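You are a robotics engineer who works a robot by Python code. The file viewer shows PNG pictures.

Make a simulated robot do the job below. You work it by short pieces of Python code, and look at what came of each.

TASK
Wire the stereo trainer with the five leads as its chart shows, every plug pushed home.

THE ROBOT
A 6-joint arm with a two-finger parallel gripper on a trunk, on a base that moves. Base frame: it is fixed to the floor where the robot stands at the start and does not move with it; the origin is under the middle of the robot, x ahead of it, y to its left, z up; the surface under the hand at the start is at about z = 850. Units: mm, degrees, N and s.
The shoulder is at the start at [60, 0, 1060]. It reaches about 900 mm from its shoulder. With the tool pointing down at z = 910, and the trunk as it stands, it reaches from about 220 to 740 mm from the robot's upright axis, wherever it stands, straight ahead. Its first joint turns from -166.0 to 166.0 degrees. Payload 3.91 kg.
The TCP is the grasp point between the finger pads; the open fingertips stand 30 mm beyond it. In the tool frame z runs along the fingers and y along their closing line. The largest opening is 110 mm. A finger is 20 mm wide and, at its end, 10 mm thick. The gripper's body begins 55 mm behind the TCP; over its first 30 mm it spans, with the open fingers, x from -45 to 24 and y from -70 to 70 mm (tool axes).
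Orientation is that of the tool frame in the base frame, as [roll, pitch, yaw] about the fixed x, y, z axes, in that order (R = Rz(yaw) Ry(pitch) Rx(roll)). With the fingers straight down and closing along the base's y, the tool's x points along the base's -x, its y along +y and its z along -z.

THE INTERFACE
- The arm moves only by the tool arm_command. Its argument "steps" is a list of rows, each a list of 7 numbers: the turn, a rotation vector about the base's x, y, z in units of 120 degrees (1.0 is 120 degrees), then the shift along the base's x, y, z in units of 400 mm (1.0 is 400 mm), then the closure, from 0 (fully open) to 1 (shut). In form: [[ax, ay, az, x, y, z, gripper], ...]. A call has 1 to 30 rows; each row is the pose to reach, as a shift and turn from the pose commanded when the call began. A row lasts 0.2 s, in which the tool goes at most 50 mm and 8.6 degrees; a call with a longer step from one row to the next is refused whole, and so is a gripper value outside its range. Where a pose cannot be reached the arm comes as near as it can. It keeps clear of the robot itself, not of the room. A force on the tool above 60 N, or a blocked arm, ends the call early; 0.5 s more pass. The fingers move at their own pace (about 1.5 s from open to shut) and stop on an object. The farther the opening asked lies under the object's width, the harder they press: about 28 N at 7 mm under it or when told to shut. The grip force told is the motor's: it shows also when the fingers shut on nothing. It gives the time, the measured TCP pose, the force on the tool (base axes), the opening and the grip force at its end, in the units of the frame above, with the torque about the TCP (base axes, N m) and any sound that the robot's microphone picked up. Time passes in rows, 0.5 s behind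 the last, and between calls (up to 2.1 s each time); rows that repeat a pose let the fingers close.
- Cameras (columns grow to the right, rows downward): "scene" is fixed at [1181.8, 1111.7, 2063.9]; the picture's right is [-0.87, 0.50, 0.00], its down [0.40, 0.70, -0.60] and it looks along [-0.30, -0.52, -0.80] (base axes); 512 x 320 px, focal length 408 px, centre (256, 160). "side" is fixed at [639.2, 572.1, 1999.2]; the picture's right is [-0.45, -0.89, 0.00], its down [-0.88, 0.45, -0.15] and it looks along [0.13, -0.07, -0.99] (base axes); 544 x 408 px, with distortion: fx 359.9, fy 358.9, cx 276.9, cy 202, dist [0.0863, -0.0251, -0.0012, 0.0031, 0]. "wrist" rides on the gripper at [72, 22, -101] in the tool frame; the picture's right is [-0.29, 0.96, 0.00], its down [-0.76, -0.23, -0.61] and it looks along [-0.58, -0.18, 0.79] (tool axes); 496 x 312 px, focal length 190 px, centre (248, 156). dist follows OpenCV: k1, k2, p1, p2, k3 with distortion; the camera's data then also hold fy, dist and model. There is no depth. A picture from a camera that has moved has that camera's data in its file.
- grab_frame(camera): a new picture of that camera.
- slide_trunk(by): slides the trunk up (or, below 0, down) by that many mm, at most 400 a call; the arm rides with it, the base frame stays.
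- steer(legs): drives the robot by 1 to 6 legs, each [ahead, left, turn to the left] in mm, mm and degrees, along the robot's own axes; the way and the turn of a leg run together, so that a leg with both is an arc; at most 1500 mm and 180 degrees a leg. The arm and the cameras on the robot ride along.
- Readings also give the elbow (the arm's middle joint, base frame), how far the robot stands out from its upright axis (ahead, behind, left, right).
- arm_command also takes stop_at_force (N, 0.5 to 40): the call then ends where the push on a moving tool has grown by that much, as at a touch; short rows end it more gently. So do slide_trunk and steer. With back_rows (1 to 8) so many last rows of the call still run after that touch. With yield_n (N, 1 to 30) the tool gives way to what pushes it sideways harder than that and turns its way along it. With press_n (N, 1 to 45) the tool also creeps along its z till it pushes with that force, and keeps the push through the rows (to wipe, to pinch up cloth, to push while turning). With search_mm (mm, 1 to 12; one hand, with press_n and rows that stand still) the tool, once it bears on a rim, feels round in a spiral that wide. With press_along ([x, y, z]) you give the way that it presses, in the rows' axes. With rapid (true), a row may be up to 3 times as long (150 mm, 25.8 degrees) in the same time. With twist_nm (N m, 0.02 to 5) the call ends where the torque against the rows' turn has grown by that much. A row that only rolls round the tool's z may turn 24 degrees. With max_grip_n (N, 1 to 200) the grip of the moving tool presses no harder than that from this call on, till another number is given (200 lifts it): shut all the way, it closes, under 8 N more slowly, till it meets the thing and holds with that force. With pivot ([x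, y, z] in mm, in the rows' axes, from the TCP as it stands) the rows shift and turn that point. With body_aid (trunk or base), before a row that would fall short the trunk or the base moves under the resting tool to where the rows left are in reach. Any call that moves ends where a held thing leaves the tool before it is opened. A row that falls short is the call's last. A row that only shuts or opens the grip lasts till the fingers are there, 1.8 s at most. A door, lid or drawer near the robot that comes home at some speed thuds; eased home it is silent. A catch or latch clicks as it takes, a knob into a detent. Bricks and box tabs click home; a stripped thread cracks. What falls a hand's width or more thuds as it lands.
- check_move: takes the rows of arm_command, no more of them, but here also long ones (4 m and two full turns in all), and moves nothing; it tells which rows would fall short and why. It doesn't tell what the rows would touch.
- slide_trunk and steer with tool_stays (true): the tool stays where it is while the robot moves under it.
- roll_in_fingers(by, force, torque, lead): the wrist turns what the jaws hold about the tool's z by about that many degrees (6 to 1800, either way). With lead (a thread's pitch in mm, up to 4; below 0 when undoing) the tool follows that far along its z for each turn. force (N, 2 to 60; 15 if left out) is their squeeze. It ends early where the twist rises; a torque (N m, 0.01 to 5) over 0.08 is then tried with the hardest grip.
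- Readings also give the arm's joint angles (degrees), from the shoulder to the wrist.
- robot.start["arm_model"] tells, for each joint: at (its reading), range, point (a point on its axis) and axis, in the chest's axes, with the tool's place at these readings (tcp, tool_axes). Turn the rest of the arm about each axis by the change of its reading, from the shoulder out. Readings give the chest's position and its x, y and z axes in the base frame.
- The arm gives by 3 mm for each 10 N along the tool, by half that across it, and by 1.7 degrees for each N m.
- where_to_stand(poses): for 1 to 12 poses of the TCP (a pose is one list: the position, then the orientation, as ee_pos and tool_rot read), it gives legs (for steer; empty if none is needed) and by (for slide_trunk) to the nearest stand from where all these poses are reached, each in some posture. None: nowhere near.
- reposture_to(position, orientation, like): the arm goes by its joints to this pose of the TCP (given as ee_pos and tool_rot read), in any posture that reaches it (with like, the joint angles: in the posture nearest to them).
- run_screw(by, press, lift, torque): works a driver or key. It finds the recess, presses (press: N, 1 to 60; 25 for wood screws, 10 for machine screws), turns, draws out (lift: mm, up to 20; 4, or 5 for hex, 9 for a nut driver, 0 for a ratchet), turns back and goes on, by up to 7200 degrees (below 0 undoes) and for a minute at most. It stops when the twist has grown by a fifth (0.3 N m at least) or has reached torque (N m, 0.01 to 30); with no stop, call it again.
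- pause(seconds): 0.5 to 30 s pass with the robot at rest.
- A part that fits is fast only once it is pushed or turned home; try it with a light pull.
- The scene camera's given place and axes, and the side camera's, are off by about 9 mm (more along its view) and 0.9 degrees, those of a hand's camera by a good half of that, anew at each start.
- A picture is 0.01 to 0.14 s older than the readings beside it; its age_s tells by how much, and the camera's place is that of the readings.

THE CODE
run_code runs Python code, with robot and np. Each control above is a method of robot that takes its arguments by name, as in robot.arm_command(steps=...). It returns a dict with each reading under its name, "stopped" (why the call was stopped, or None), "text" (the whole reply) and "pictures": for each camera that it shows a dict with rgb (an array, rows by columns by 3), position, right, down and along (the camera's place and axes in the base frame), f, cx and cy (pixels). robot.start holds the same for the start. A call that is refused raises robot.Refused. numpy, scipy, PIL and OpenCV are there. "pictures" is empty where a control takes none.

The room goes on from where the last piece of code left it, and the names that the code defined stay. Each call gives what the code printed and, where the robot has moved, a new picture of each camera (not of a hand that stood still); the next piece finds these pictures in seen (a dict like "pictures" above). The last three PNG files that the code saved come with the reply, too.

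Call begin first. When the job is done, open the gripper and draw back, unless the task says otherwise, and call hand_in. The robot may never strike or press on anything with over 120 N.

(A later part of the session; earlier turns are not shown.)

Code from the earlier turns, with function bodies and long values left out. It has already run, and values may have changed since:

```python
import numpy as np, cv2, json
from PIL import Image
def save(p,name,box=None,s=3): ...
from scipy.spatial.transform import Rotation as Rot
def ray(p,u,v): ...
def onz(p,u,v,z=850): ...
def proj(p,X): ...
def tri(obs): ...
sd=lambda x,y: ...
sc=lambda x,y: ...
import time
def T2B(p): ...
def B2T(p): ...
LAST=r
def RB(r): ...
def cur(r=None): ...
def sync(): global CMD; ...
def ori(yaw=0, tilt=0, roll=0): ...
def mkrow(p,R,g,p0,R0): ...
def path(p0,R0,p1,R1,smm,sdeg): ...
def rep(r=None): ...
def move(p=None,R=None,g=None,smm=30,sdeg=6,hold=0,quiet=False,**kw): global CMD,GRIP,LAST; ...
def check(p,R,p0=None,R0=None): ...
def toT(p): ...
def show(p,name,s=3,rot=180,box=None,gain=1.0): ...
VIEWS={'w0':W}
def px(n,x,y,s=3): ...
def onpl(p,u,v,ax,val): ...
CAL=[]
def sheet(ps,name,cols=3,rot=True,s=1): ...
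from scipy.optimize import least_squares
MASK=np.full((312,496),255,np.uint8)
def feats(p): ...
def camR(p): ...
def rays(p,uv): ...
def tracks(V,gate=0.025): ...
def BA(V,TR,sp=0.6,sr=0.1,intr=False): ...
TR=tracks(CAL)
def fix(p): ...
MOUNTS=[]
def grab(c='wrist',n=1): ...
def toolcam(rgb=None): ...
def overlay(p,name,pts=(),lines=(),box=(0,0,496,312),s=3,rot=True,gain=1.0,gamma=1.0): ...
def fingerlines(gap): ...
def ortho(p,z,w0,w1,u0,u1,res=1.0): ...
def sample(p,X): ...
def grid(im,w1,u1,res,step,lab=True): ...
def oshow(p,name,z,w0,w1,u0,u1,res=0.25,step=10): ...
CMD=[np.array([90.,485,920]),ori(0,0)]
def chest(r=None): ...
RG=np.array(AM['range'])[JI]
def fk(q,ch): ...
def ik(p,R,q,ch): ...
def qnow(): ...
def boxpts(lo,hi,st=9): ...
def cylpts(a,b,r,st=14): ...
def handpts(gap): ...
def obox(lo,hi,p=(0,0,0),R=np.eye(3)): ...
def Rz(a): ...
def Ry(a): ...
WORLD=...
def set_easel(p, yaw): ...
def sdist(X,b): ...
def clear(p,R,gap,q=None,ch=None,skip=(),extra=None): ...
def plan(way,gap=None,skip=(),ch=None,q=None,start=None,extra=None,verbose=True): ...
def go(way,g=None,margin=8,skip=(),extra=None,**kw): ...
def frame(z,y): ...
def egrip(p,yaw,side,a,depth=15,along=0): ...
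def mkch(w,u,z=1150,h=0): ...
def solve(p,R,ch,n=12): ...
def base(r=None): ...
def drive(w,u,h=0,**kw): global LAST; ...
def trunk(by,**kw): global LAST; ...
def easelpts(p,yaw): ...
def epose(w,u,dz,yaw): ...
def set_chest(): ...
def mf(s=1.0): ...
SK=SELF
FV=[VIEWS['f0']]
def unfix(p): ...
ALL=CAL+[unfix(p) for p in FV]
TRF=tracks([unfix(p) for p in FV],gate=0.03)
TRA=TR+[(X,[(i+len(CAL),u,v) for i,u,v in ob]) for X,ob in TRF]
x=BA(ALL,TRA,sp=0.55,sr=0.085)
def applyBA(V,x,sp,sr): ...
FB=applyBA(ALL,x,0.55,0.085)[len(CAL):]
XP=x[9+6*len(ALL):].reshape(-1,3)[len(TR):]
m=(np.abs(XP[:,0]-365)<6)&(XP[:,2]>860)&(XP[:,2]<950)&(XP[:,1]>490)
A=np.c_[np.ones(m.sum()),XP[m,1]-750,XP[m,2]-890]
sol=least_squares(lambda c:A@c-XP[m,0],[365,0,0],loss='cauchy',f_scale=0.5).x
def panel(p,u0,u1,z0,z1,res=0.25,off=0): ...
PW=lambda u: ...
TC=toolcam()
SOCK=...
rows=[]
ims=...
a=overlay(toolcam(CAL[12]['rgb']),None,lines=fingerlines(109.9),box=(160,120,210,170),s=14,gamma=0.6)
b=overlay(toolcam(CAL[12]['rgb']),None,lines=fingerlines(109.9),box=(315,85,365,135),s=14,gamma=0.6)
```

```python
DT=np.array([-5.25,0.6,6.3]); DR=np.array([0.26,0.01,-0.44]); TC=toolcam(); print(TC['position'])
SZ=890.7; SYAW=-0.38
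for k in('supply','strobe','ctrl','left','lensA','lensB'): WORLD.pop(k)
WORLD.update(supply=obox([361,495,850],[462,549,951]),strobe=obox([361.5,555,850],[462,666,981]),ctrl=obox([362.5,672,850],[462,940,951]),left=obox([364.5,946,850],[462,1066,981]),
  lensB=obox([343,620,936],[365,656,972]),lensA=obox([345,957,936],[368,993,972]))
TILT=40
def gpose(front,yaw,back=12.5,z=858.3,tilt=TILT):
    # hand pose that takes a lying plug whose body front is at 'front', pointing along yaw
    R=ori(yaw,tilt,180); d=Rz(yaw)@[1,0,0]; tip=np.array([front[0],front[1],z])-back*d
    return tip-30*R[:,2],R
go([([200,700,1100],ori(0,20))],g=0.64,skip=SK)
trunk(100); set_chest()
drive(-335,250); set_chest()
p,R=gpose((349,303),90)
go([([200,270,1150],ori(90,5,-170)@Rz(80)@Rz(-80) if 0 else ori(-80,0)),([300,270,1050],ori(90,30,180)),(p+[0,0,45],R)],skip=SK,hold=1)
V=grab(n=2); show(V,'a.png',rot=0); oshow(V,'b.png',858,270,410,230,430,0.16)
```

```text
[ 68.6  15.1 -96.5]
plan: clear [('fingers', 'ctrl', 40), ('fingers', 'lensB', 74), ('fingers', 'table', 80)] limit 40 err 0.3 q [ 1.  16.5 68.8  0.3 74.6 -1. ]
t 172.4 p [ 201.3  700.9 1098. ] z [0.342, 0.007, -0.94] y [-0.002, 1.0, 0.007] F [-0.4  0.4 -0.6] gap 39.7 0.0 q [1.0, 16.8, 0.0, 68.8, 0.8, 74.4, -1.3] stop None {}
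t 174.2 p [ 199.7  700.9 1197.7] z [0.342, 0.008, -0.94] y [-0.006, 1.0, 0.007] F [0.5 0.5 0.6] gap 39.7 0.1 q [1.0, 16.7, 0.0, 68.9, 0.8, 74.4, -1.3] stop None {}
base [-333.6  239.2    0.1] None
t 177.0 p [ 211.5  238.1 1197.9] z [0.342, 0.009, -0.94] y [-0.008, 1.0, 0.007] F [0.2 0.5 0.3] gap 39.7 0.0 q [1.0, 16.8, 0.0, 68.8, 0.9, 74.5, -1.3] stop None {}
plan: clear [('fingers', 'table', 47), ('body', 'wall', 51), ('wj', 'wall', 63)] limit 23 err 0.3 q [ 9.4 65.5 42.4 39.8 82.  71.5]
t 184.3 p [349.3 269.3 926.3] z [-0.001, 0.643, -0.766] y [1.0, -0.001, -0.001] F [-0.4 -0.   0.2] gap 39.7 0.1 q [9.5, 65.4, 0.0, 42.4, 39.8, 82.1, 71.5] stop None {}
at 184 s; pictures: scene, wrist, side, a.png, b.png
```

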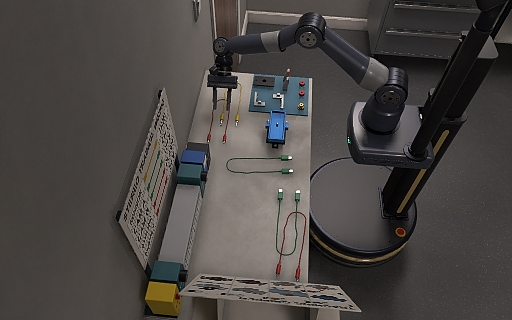

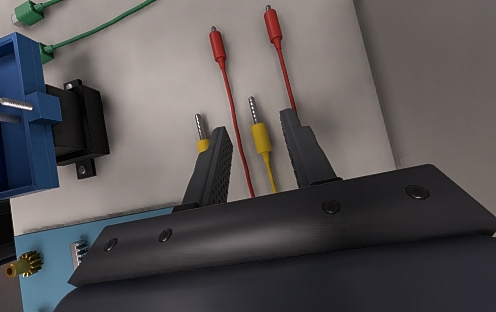

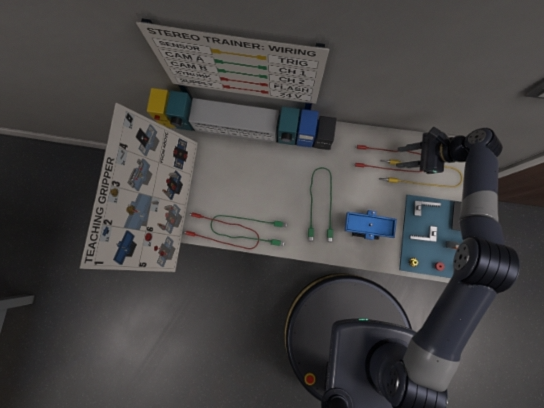

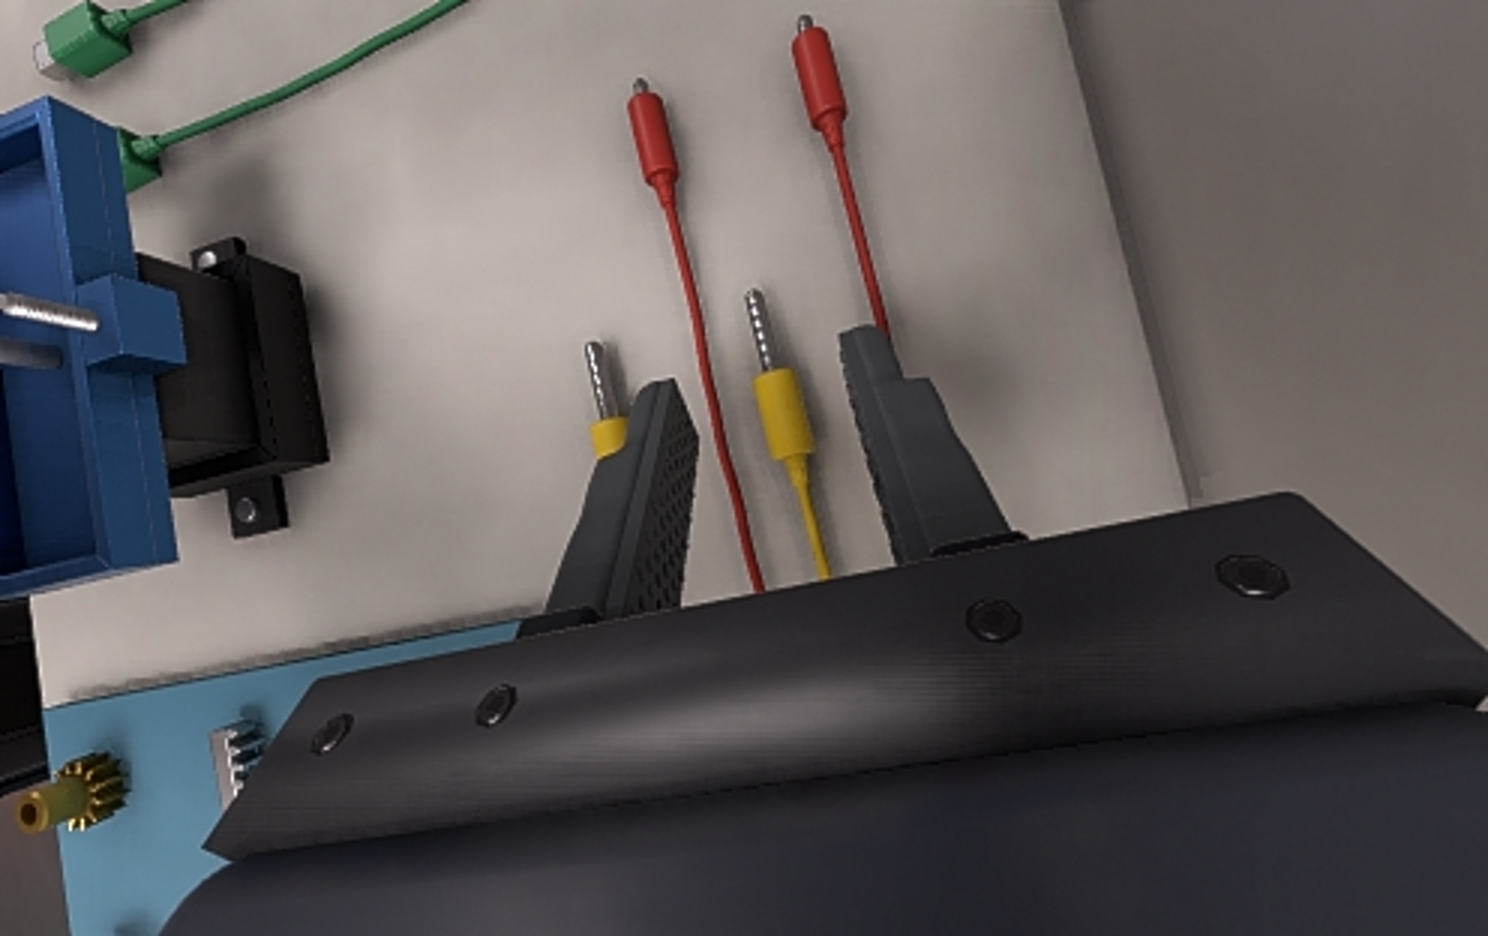

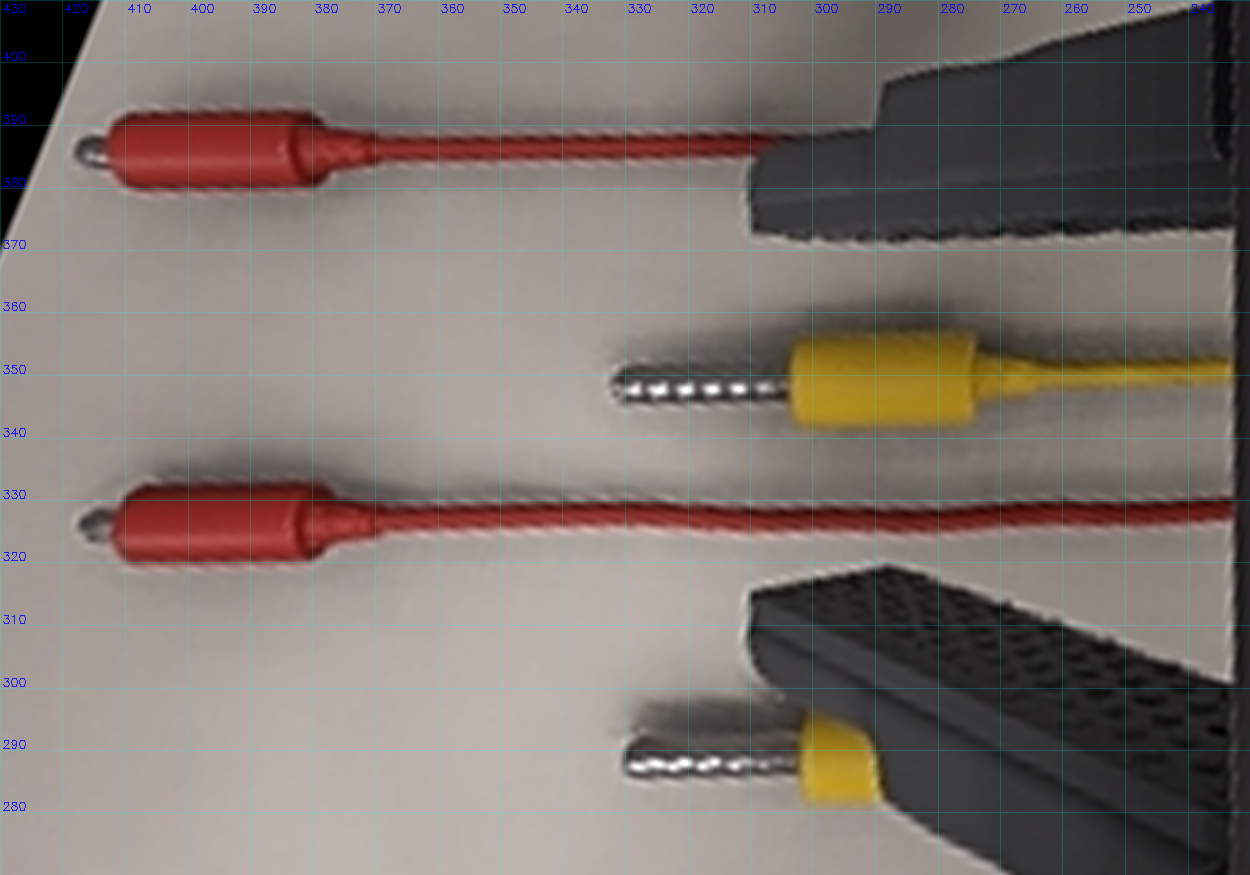

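```python
from scipy.spatial import ConvexHull
TH_=np.linspace(0,2*np.pi,24,endpoint=False)
def ring(s,r): return np.c_[np.full(24,s),r*np.cos(TH_),r*np.sin(TH_)]
def rect(s,a,b): return np.array([[s,i*a,j*b] for i in(-1,1) for j in(-1,1)],float)
PL=dict(y=dict(h=7,w=14,L=30,body=np.vstack([ring(0,6.4),ring(-.8,7),ring(-27.2,7),ring(-28,6.4)]),pin=np.vstack([ring(0,3.17),ring(28,3.17),ring(30,1.5)])),
        r=dict(h=6,w=12,L=9.5,body=np.vstack([ring(0,5.4),ring(-.8,6),ring(-27.2,6),ring(-28,5.4)]),pin=np.vstack([ring(0,2.75),ring(8.3,2.75),ring(9.5,1.5)])),
        g=dict(h=6,w=16,L=12,body=np.vstack([rect(0,7.4,5.4),rect(-.8,8,5.4),rect(-.8,7.4,6),rect(-27.2,8,5.4),rect(-27.2,7.4,6),rect(-28,7.4,5.4)]),pin=np.vstack([rect(0,6,4),rect(12,6,4)])))
RELIEF=np.vstack([ring(-28,3.2),ring(-38,2.2)])
def projN(p,X):
    d=X-p['position']; z=d@p['along']; return np.c_[p['cx']+p['f']*(d@p['right'])/z,p['cy']+p['f']*(d@p['down'])/z]
def hull(uv): return cv2.convexHull(uv.astype(np.float32))[:,0]
def cover(polys,box,S=8):
    im=np.zeros(((box[3]-box[1])*S,(box[2]-box[0])*S),np.uint8)
    for h in polys: cv2.fillConvexPoly(im,np.round(((h-box[:2])*S-0.5)*16).astype(np.int32),255,cv2.LINE_8,4)
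    return cv2.resize(im.astype(np.float32)/255,(box[2]-box[0],box[3]-box[1]),interpolation=cv2.INTER_AREA)
def colmask(rgb,k):
    a=rgb.astype(float); R,G,B=a[...,0],a[...,1],a[...,2]
    if k=='y': v=(np.minimum(R,G)-B)/(G+8); return np.clip((v-0.10)/0.5,0,1)
    if k=='r': v=(R-np.maximum(G,B))/(R+8); return np.clip((v-0.12)/0.48,0,1)
    v=(G-R)/(G+8); return np.clip((v+0.0)/0.5,0,1)
def fingerpolys(gap):
    out=[]
    for s in(-1,1):
        for z0,z1,t in((0,29,10),(-25,1,15),(-55,-25,22)):
            out.append(hull(projN(TC,np.array([[x,s*(gap/2+y),z] for x in(-10,10) for y in(0,t) for z in(z0,z1)],float))))
    out.append(np.array([(40,312),(70,275),(100,220),(430,160),(496,215),(496,312)],np.float32)); return out
def plugR(yaw,pitch=0,roll=0): return Rot.from_euler('ZYX',[yaw,-pitch,roll],degrees=True).as_matrix()
def fitplug(Vs,k,x0,free=(0,1,3),prior=None,gaps=None):
    # x: front w,u,z, yaw, pitch, roll
    x0=np.array(list(x0)+[0]*(6-len(x0)),float); free=list(free)
    def polys(V,x,parts):
        R=plugR(*x[3:]); return [hull(projN(V,x[:3]+a@R.T)) for a in parts]
    x=x0.copy()
    for sig in (3.0,1.5,0.8):
        D=[]
        for i,V in enumerate(Vs):
            uv=np.vstack(polys(V,x,[PL[k]['body'],RELIEF])); box=np.r_[np.maximum(np.floor(uv.min(0)-14),0),np.minimum(np.ceil(uv.max(0)+14),[496,312])].astype(int)
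            m=colmask(V['rgb'],k)[box[1]:box[3],box[0]:box[2]]
            roi=cover(polys(V,x,[np.vstack([ring(2+3*sig,9+2*sig),ring(-31,9+2*sig)])]),box)>0.5
            occ=cv2.dilate(cover(fingerpolys(V['gap'] if gaps is None else gaps[i]),box),np.ones((3,3)))>0.2
            w=(roi&~occ).astype(np.float32); D.append((V,box,m,w))
        def res(y):
            xx=x.copy(); xx[free]=y; o=[]
            for V,box,m,w in D:
                c=cv2.GaussianBlur(cover(polys(V,xx,[PL[k]['body'],RELIEF]),box),(0,0),0.55)
                o.append(cv2.GaussianBlur(((c-m)*w).astype(np.float32),(0,0),sig).ravel())
            if prior is not None: o.append((y-x0[free])/np.array(prior))
            return np.concatenate(o)
        y=x[free].copy(); st=np.array([.3,.3,.5,1,1.5,2])[free]
        for it in range(8):
            f=res(y); J=np.array([(res(y+e)-res(y-e))/2 for e in np.diag(st)]).T
            d=-np.linalg.solve(J.T@J+1e-3*np.eye(len(y)),J.T@f); d*=min(1,8/np.abs(d).max()); y+=d*st
            if np.abs(d).max()<0.05: break
        x[free]=y
    return x,float(res(y)@res(y))
def pluglines(V,k,x):
    R=plugR(*x[3:]); return [hull(projN(V,x[:3]+a@R.T)) for a in (PL[k]['body'],PL[k]['pin'],RELIEF)]
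def plugview(V,k,x,name=None,s=8,half=45,extra=(),gamma=0.75):
    c=projN(V,np.array([x[:3]]))[0]; x0=int(np.clip(c[0]-half,0,496-2*half)); y0=int(np.clip(c[1]-half,0,312-2*half))
    im=(255*(V['rgb'][y0:y0+2*half,x0:x0+2*half]/255.)**gamma).astype(np.uint8); im=np.ascontiguousarray(cv2.resize(im,None,fx=s,fy=s,interpolation=cv2.INTER_CUBIC))
    for h in pluglines(V,k,x): cv2.polylines(im,[np.round(((h-[x0,y0])*s-.5)*16).astype(np.int32)],True,(0,255,255),1,cv2.LINE_AA,4)
    for X in extra: cv2.polylines(im,[np.round(((projN(V,X)-[x0,y0])*s-.5)*16).astype(np.int32)],True,(255,0,255),1,cv2.LINE_AA,4)
    if name: Image.fromarray(im).save(name)
    return im
def row(ims,name): Image.fromarray(np.hstack(ims)).save(name)
t=time.time()
xy,c=fitplug([V],'y',[349,303,857,90]); print(xy,c,time.time()-t)
V2=fix(unfix(VIEWS['r1']))
x2,c=fitplug([V,V2],'y',[349,303,857,90],free=(0,1,2,3)); print(x2,c)
xr,c=fitplug([V,fix(CAL[13]),fix(CAL[12])],'r',[326,410,856,90],free=(0,1,2,3),gaps=[40,110,110]); print(xr,c)
row([plugview(V,'y',xy),plugview(V,'r',xr)],'a.png')
VY=V
```

```text
[348.7 302.3 857.   91.9   0.    0. ] 5.210156440734863 0.11944007873535156
[348.6 302.1 856.6  91.6   0.    0. ] 13.048725128173828
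[325.5 409.2 855.6  91.1   0.    0. ] 5.337756156921387
at 184 s; pictures: a.png
```

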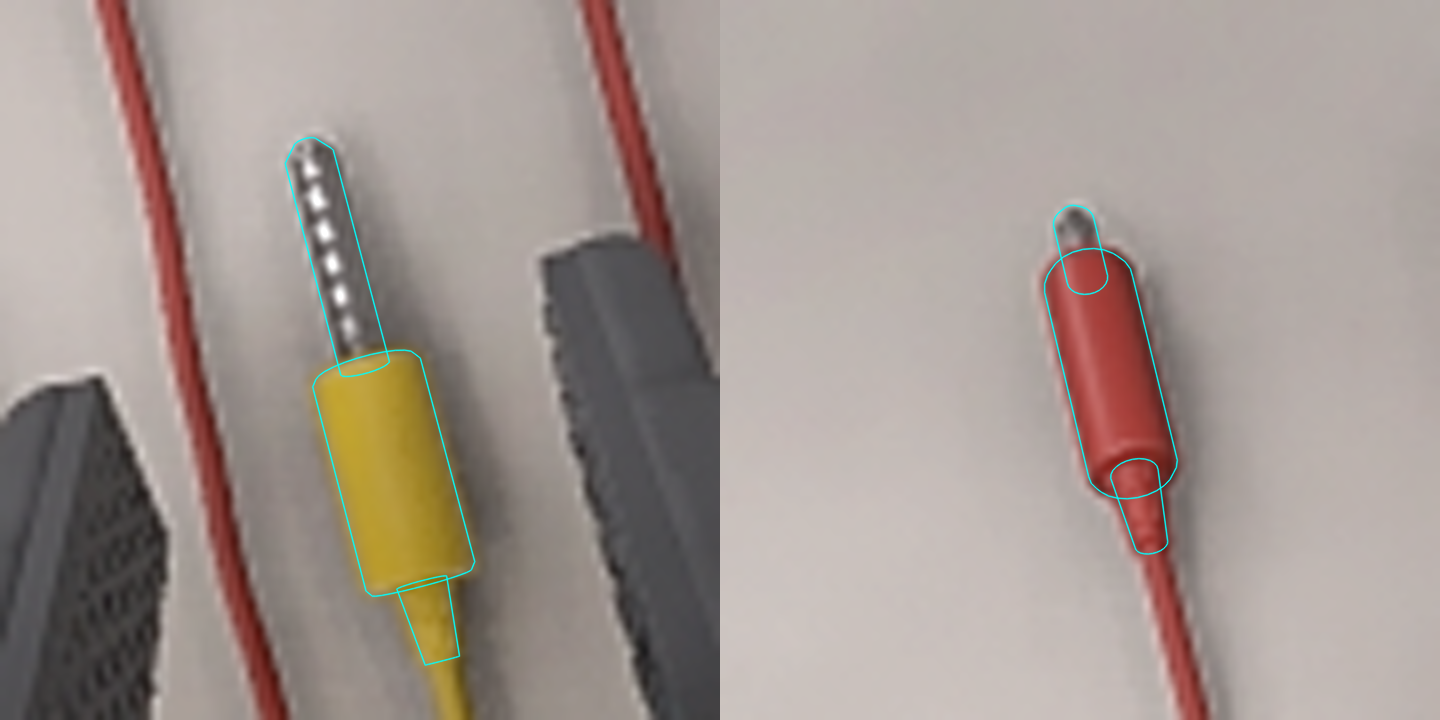

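```python
def toolfrom(V):
    R=camR(V)@camR(TC).T; return V['position']-R@TC['position'],R
def best(V):
    p1,R1=toolfrom(V); p2,R2=V['tool']
    return (p1+p2)/2,Rot.from_matrix([R1,R2]).mean().as_matrix()
def fuse(V,gain=0.6):
    # pull my belief of the commanded pose toward what was measured (free air only)
    global CMD
    p,R=best(V); e=p-CMD[0]; rv=Rot.from_matrix(R@CMD[1].T).as_rotvec()
    CMD=[CMD[0]+gain*e,Rot.from_rotvec(gain*rv).as_matrix()@CMD[1]]
    return e,np.degrees(rv)
def look(n=2,gain=0.6):
    V=grab(n=n); e,a=fuse(V,gain); print('  off',e,np.round(a,2).tolist())
    p,R=best(V); Rc=R@camR(TC); V['position']=p+R@TC['position']; V['right'],V['down'],V['along']=Rc.T; V['pose']=(p,R)
    return V
def G(gap): return 1-gap/110.
def inhand(V,x):
    p,R=V['pose']; Rp=R.T@plugR(*x[3:]); f=R.T@(x[:3]-p); return f,Rp
fuse(VY)
p,R=gpose(xy[:2],91.7,back=12,z=858.3)
go([(p+[0,0,20],R)],g=G(21),skip=SK,hold=3)
V=look(); xy,c=fitplug([V],'y',xy); print(xy,c)
p,R=gpose(xy[:2],xy[3],back=12,z=858.3)
move(p+[0,0,6],R,smm=6,quiet=True); move(p,R,smm=2,hold=2)
V=look(); xy,c=fitplug([V],'y',xy); print(xy,c,inhand(V,xy)[0]); plugview(V,'y',xy,'a.png')
```

```text
plan: clear [('fingers', 'table', 22), ('body', 'mat', 46), ('body', 'wall', 48)] limit 33 err 0.2 q [ 9.3 68.6 41.  39.6 81.8 69.2]
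t 185.1 p [349.8 269.8 901.9] z [-0.02, 0.64, -0.768] y [1.0, 0.028, -0.003] F [ 0.4 -0.4  0.3] gap 20.7 0.0 q [9.5, 68.2, 0.0, 41.4, 39.6, 81.7, 69.3] stop None {'mean force': [-0.37, -0.25, -0.62]}
  off [ 0.4 -0.8  1.2] [-0.13, 0.11, -0.15]
[348.  301.8 857.   91.3   0.    0. ] 5.79422664642334
t 187.1 p [346.5 269.8 881.7] z [-0.016, 0.641, -0.767] y [1.0, 0.024, -0.001] F [-0.2  1.   4. ] gap 20.7 0.1 q [9.6, 69.6, 0.0, 42.4, 39.9, 80.0, 67.7] stop None {'mean force': [0.44, -0.1, 3.28]}
  off [-1.1 -0.9  1.2] [-0.0, 0.1, 0.08]
[348.1 301.8 857.   90.3   0.    0. ] 12.700780868530273 [ 8.2  1.2 40.2]
at 187 s; pictures: scene, wrist, side, a.png
```

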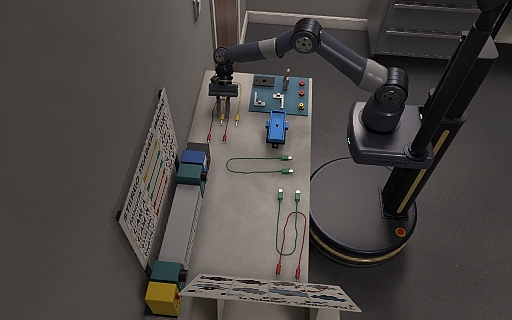

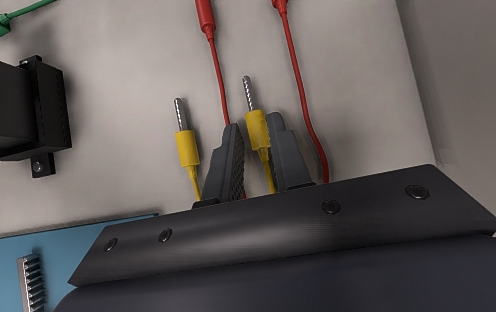

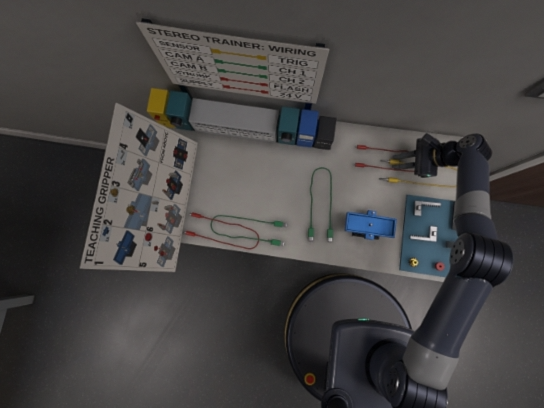

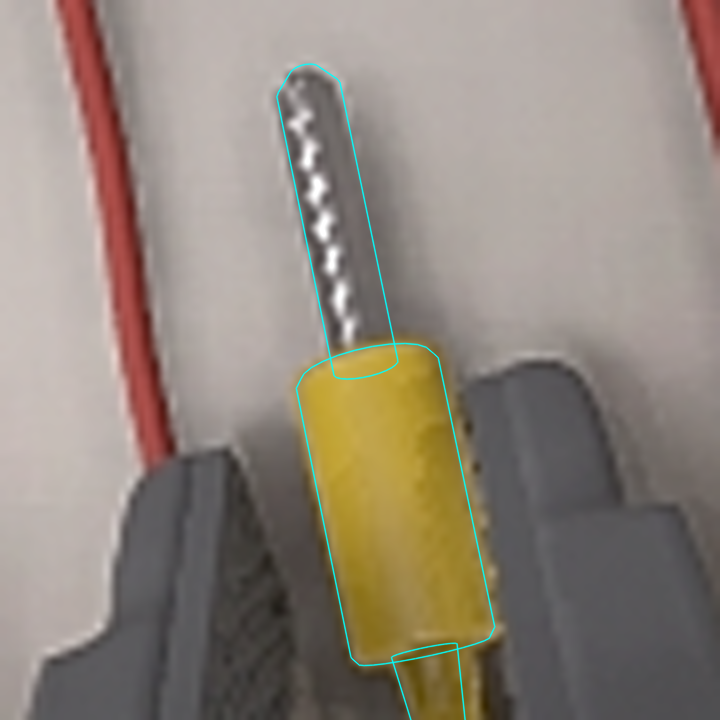

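```python
p,R=gpose(xy[:2],91.2,back=12,z=858.3)
move(p+[0.6,0,4],R,smm=3,quiet=True); move(g=G(17.5),hold=3,quiet=True)
move(p+[0.6,0,0],R,smm=2,hold=2)
move(g=1.0,hold=6)
V=look(gain=0); xy,c=fitplug([V],'y',xy); print(xy,c,inhand(V,xy)[0]); a=plugview(V,'y',xy); VG=V; XG=xy.copy()
move(CMD[0]+[0,0,25],smm=5,hold=2)
V=look(); 
def carry(V0,x0,V):
    f,Rp=inhand(V0,x0); p,R=V['pose']; e=Rot.from_matrix(R@Rp).as_euler('ZYX',degrees=True); return np.r_[p+R@f,e[0],-e[1],e[2]]
x1=carry(VG,XG,V); row([a,plugview(V,'y',x1)],'a.png'); print(x1)
```

```text
t 189.7 p [347.5 270.7 880.4] z [-0.016, 0.641, -0.767] y [1.0, 0.024, -0.001] F [-0.3 -1.  -0.2] gap 17.5 0.2 q [9.5, 69.8, 0.0, 42.0, 39.8, 80.0, 67.9] stop None {'mean force': [-0.02, -0.51, -0.18]}
t 191.5 p [347.2 270.7 880.5] z [-0.012, 0.641, -0.767] y [1.0, 0.025, 0.005] F [ 0.5 -0.6  0.7] gap 13.5 28.1 q [9.5, 69.6, 0.0, 42.6, 40.0, 79.5, 67.3] stop None {'mean force': [0.11, -0.07, -0.23]}
  off [-1.1 -0.4 -0.4] [-0.15, -0.25, 0.22]
[347.2 301.8 857.   89.5   0.    0. ] 4.453616142272949 [ 9.1 -0.4 38.6]
t 193.1 p [347.6 271.2 904.7] z [-0.012, 0.641, -0.767] y [1.0, 0.025, 0.005] F [ 0.7  0.  -1.1] gap 13.5 28.2 q [9.5, 67.4, 0.0, 42.5, 39.7, 81.3, 68.8] stop None {'mean force': [0.0, 0.06, -0.1]}
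  off [-1.9  0.2 -0.7] [-0.1, -0.23, 0.29]
[346.3 302.4 881.7  89.6   0.    0. ]
at 193 s; pictures: scene, wrist, side, a.png
```

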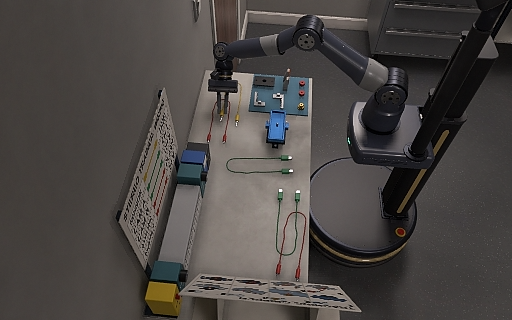

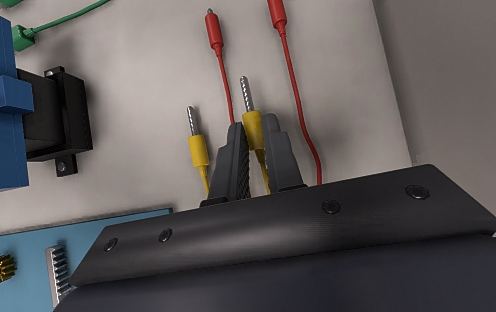

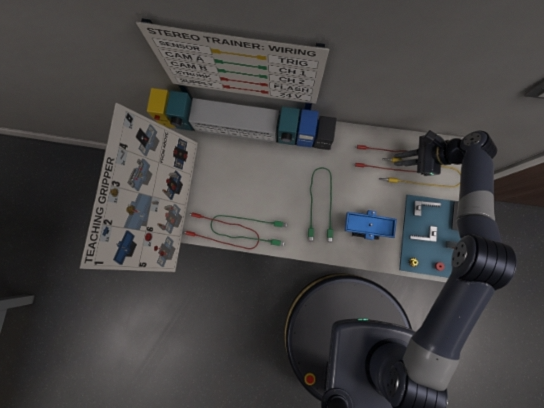

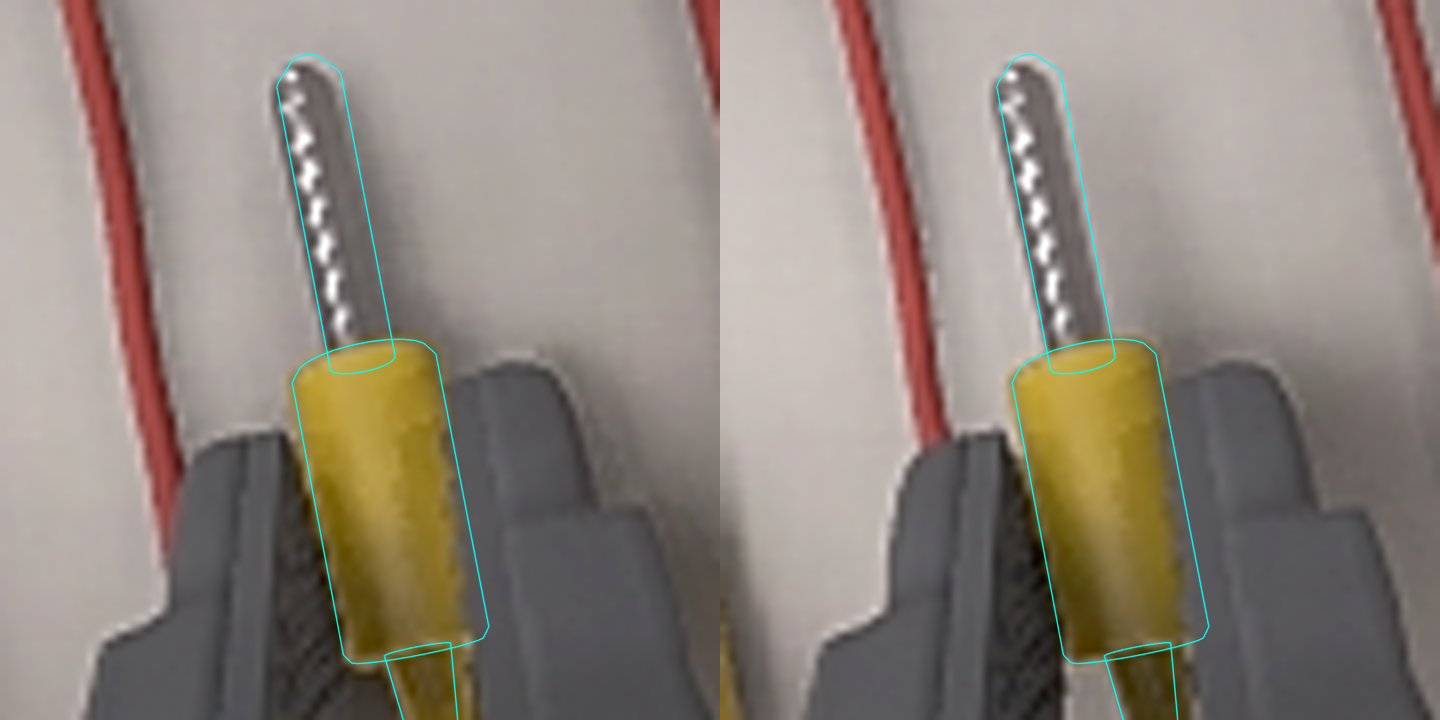

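```python
RH=ori(0,TILT,180)
def handview(V):
    q=dict(position=RH@TC['position'],f=189.5,cx=248.,cy=156.,rgb=V['rgb'],gap=V['gap']); q['right'],q['down'],q['along']=(RH@camR(TC)).T; return q
def set_held(k,V,x):
    global HELD
    f,Rp=inhand(V,x); xh=np.r_[RH@f,0,0,0]
    xh,c=fitplug([handview(V)],k,xh,free=(0,1)); HELD=dict(k=k,x=xh); print('held',xh,round(c,1)); return xh
def heldpts():
    k=HELD['k'];x=HELD['x']; return (x[:3]+np.vstack([PL[k]['body'][::4],PL[k]['pin'][::2]])@plugR(*x[3:]).T)@RH
xh=set_held('y',VG,XG)
a=plugview(handview(V),'y',xh)
go([([340,290,1000],ori(90,40,180)),([290,450,1050],ori(75,40,180))],skip=SK,extra=heldpts(),smm=20,sdeg=4)
V=grab(); row([a,plugview(handview(V),'y',xh)],'a.png')
def sides(name='s.png'):
    a=grab('side'); b=grab('scene')
    A=cv2.resize(a['rgb'][85:285,130:500],None,fx=3.2,fy=3.2,interpolation=cv2.INTER_CUBIC); B=cv2.resize(b['rgb'][60:320,150:330],(443,640),interpolation=cv2.INTER_CUBIC)
    Image.fromarray((255*(np.hstack([A,B])/255.)**0.8).astype(np.uint8)).save(name); return a,b
sides();
```

```text
held [ 31.7   0.9 -23.7   0.    0.    0. ] 5.1
plan: clear [('held', 'table', 39), ('fingers', 'table', 40), ('body', 'wall', 51)] limit 29 err 0.3 q [-8.7 41.8 64.3 41.6 62.4 97.6]
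t 197.0 p [ 289.9  449.3 1048.1] z [0.166, 0.624, -0.764] y [0.966, -0.26, -0.003] F [ 0.8  0.1 -0.1] gap 13.5 28.1 q [-8.5, 41.7, 0.0, 64.7, 41.9, 62.3, 97.3] stop None {}
at 197 s; pictures: scene, wrist, side, a.png, s.png
```

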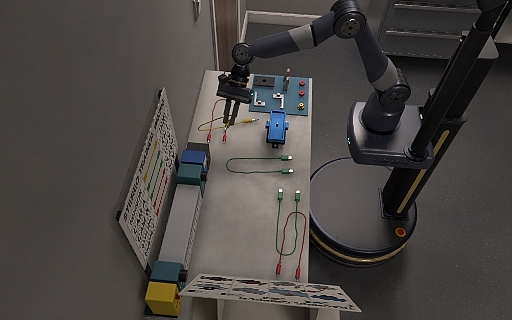

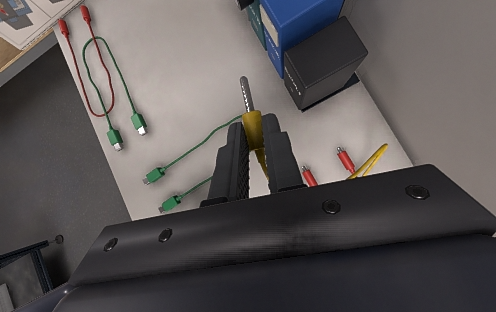

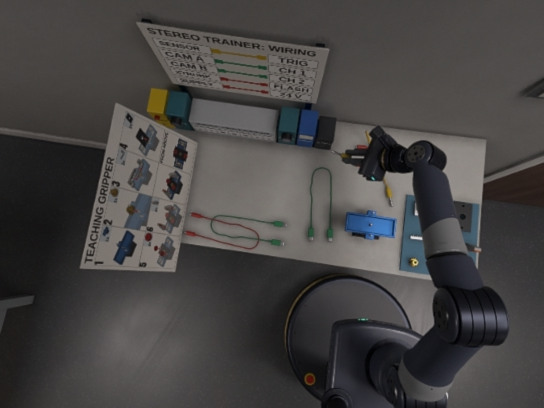

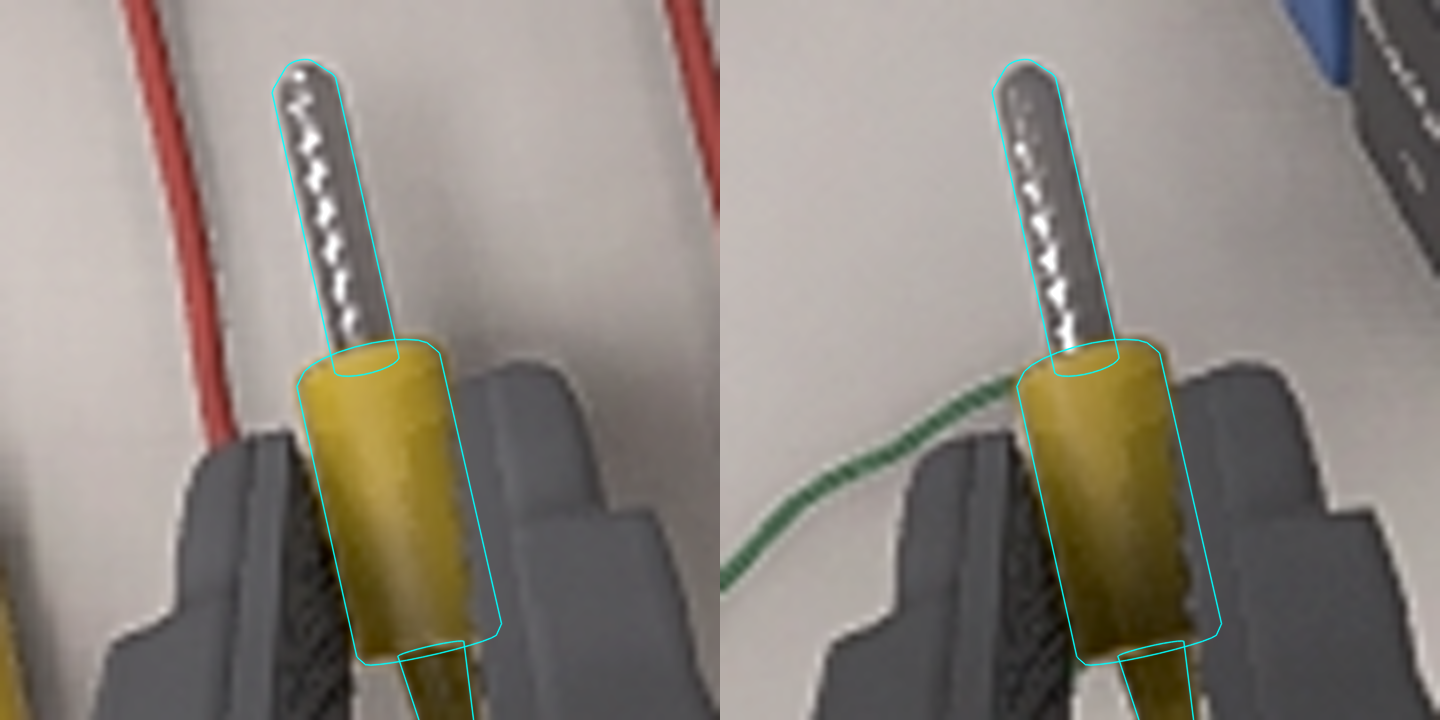

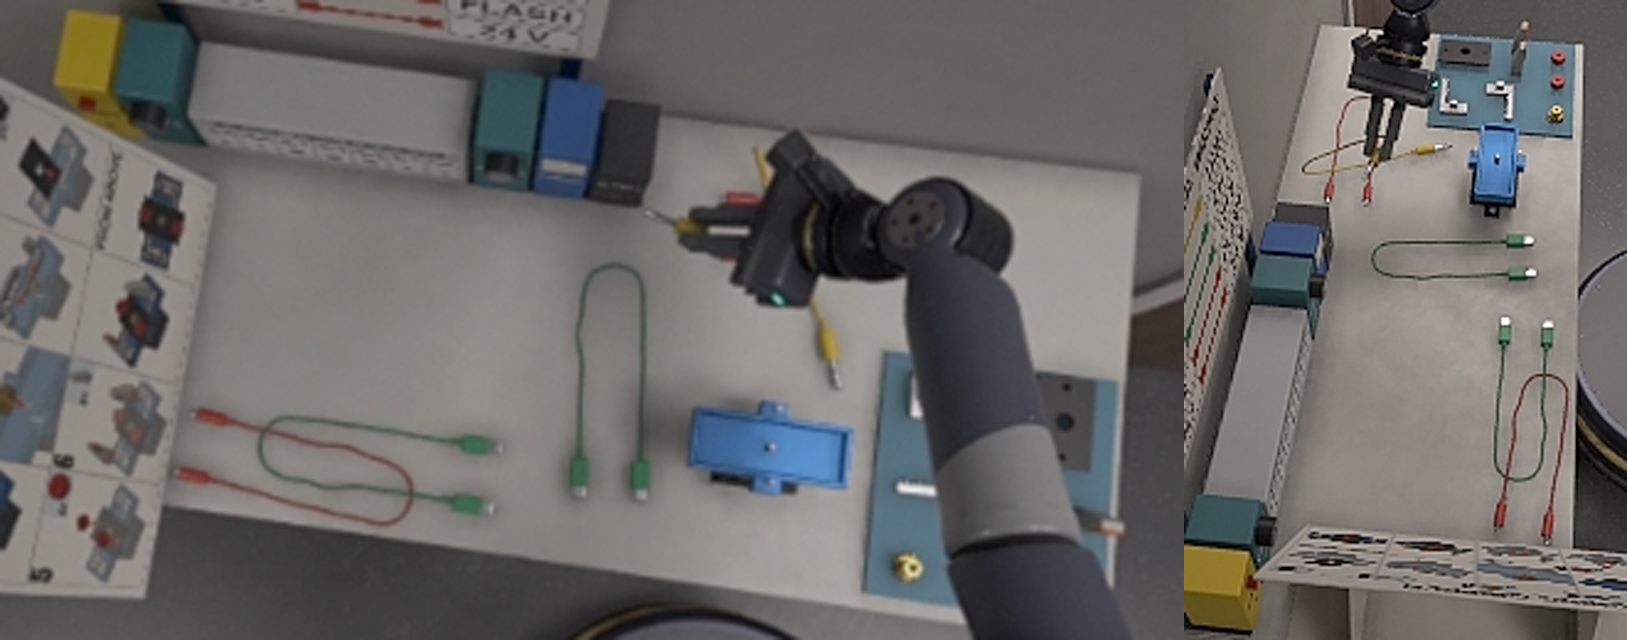

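```python
go([([220,560,1060],ori(75,40,180))],skip=SK,extra=heldpts(),smm=20,sdeg=4)
sides('a.png')
def drive_stays(w,u):
    # check the arm along the way first
    b=base(); q=qnow(); c=chest(); lim=1e9; err=0; worst=1e9
    for s in np.linspace(0,1,25):
        ch=(c[0]+s*np.array([w-b[0],u-b[1],0]),c[1]); q,e=ik(CMD[0],CMD[1],q,ch); err=max(err,e); lim=min(lim,np.minimum(q-RG[:,0],RG[:,1]-q).min())
        d=clear(CMD[0],CMD[1],LAST['finger_gap'],q,ch,skip=('chest','shoulder')); worst=min(worst,min(v for k,v in d.items() if k[0] in('fore','upper','wj')))
    print('drive check',lim,err,worst,q)
    if lim<3 or err>2 or worst<10: raise RuntimeError('drive refused by my own check')
    drive(w,u,h=b[2],tool_stays=True); set_chest()
drive_stays(-345,620)
go([([220,720,1040],ori(45,40,180))],skip=SK,extra=heldpts(),smm=20,sdeg=4)
sides('b.png');
```

```text
plan: clear [('held', 'strobe', 84), ('fingers', 'supply', 96), ('held', 'supply', 97)] limit 54 err 0.2 q [-22.5  35.7  72.7  40.2  52.1 107.8]
t 199.0 p [ 219.2  561.  1059.2] z [0.168, 0.623, -0.764] y [0.965, -0.261, -0.001] F [-0.8 -0.7 -0.5] gap 13.5 28.3 q [-22.5, 35.5, 0.0, 73.1, 40.5, 51.9, 107.7] stop None {}
drive check 34.040056108871156 0.2975073945443291 215.89895539966324 [22.  36.9 70.6 40.3 81.  73.4]
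base [-344.5  615.6    0.2] None
t 206.9 p [ 219.3  557.4 1059.3] z [0.166, 0.624, -0.764] y [0.966, -0.26, -0.003] F [-0.7 -0.2  0.5] gap 13.5 27.5 q [22.1, 36.9, 0.0, 70.8, 40.4, 81.0, 73.3] stop None {}
plan: clear [('held', 'lensB', 111), ('fingers', 'lensB', 112), ('held', 'ctrl', 118)] limit 38 err 0.0 q [ -1.2  25.   92.7  43.8  39.7 107.4]
t 209.8 p [ 222.   719.8 1040.7] z [0.453, 0.454, -0.767] y [0.709, -0.705, 0.001] F [-0.2  0.3 -0.5] gap 13.5 28.0 q [-1.0, 25.2, 0.0, 92.3, 43.9, 40.2, 107.1] stop None {}
at 211 s; pictures: scene, wrist, side, a.png, b.png
```

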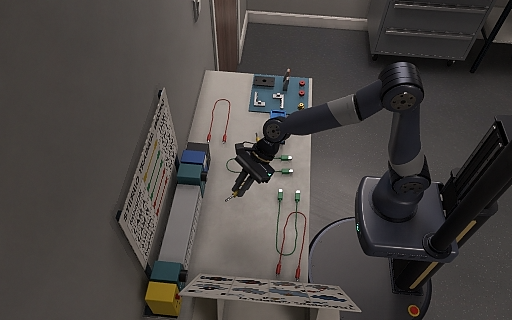

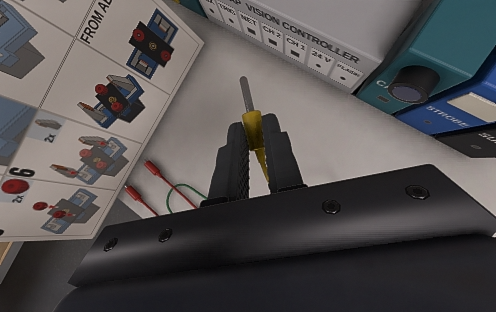

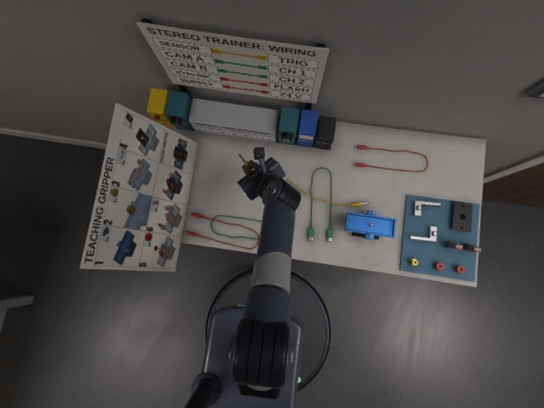

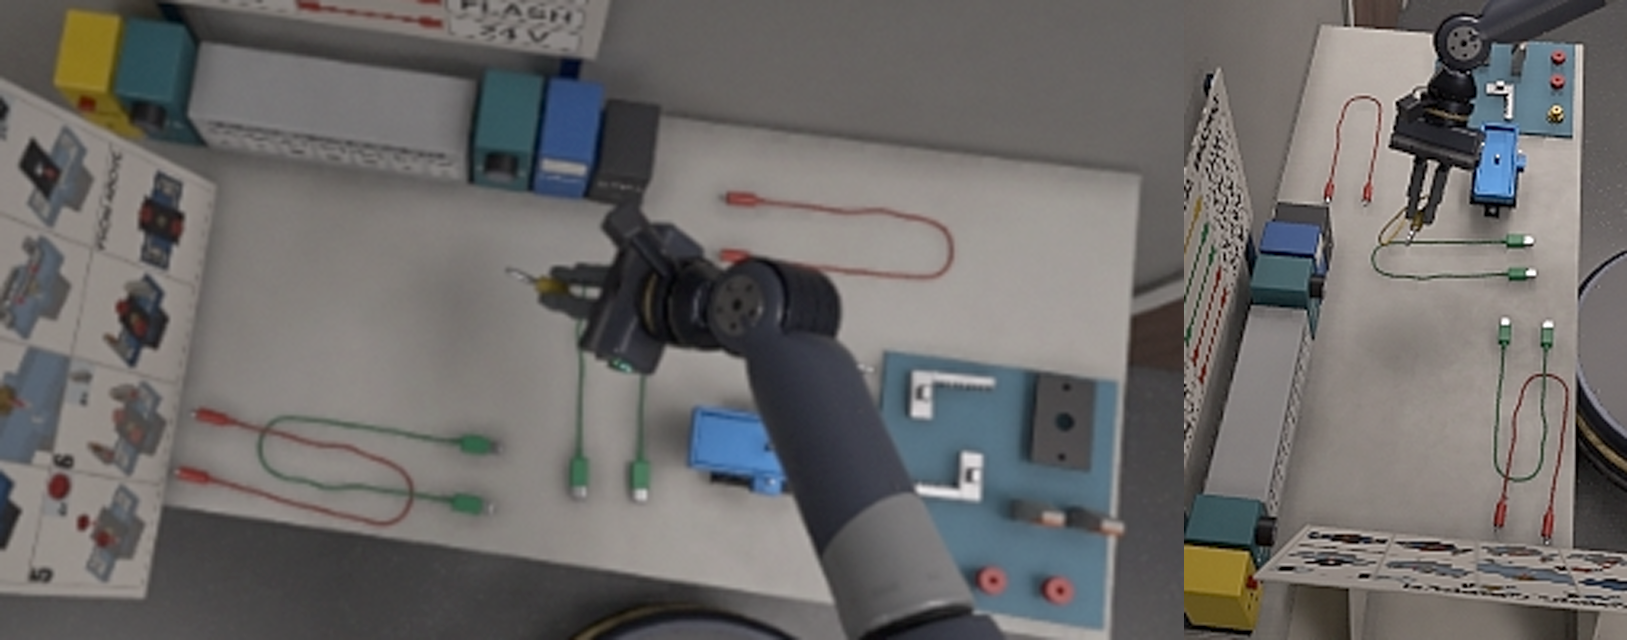

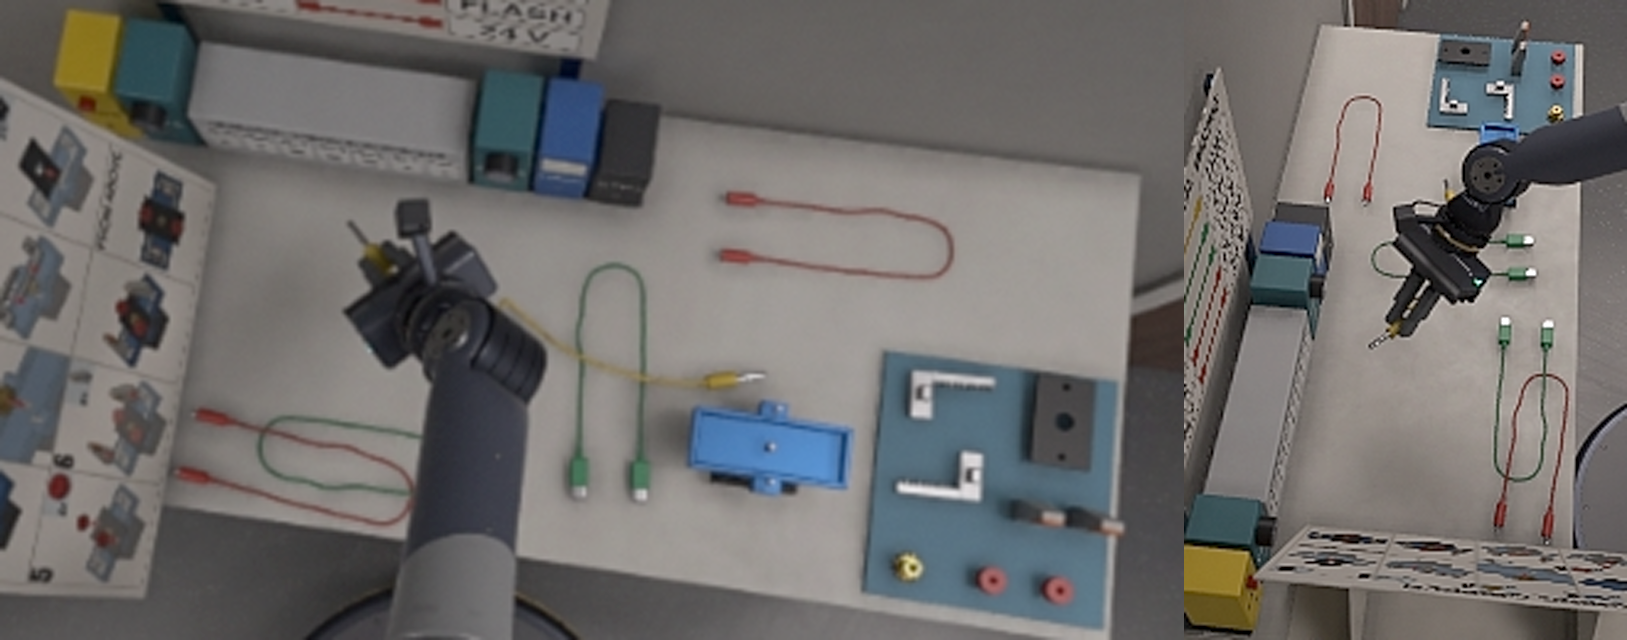

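```python
go([([220,680,1200],ori(45,40,180)),([220,640,1350],ori(45,40,180))],skip=SK,extra=heldpts(),smm=15,sdeg=4,hold=5)
sides('a.png')
show(grab(),'b.png',rot=0,s=2)
```

```text
plan: clear [('held', 'ctrl', 126), ('fingers', 'lensB', 129), ('fingers', 'strobe', 137)] limit 25 err 0.0 q [  9.9  20.6  43.7  31.7  89.8 132.6]
t 217.4 p [ 219.8  638.9 1349.7] z [0.453, 0.458, -0.765] y [0.711, -0.703, -0.0] F [-0.3  0.8 -0.9] gap 13.5 28.0 q [10.2, 20.8, 0.0, 43.4, 32.0, 90.1, 132.2] stop None {'mean force': [-0.17, -0.28, -0.38]}
at 220 s; pictures: scene, wrist, side, a.png, b.png
```

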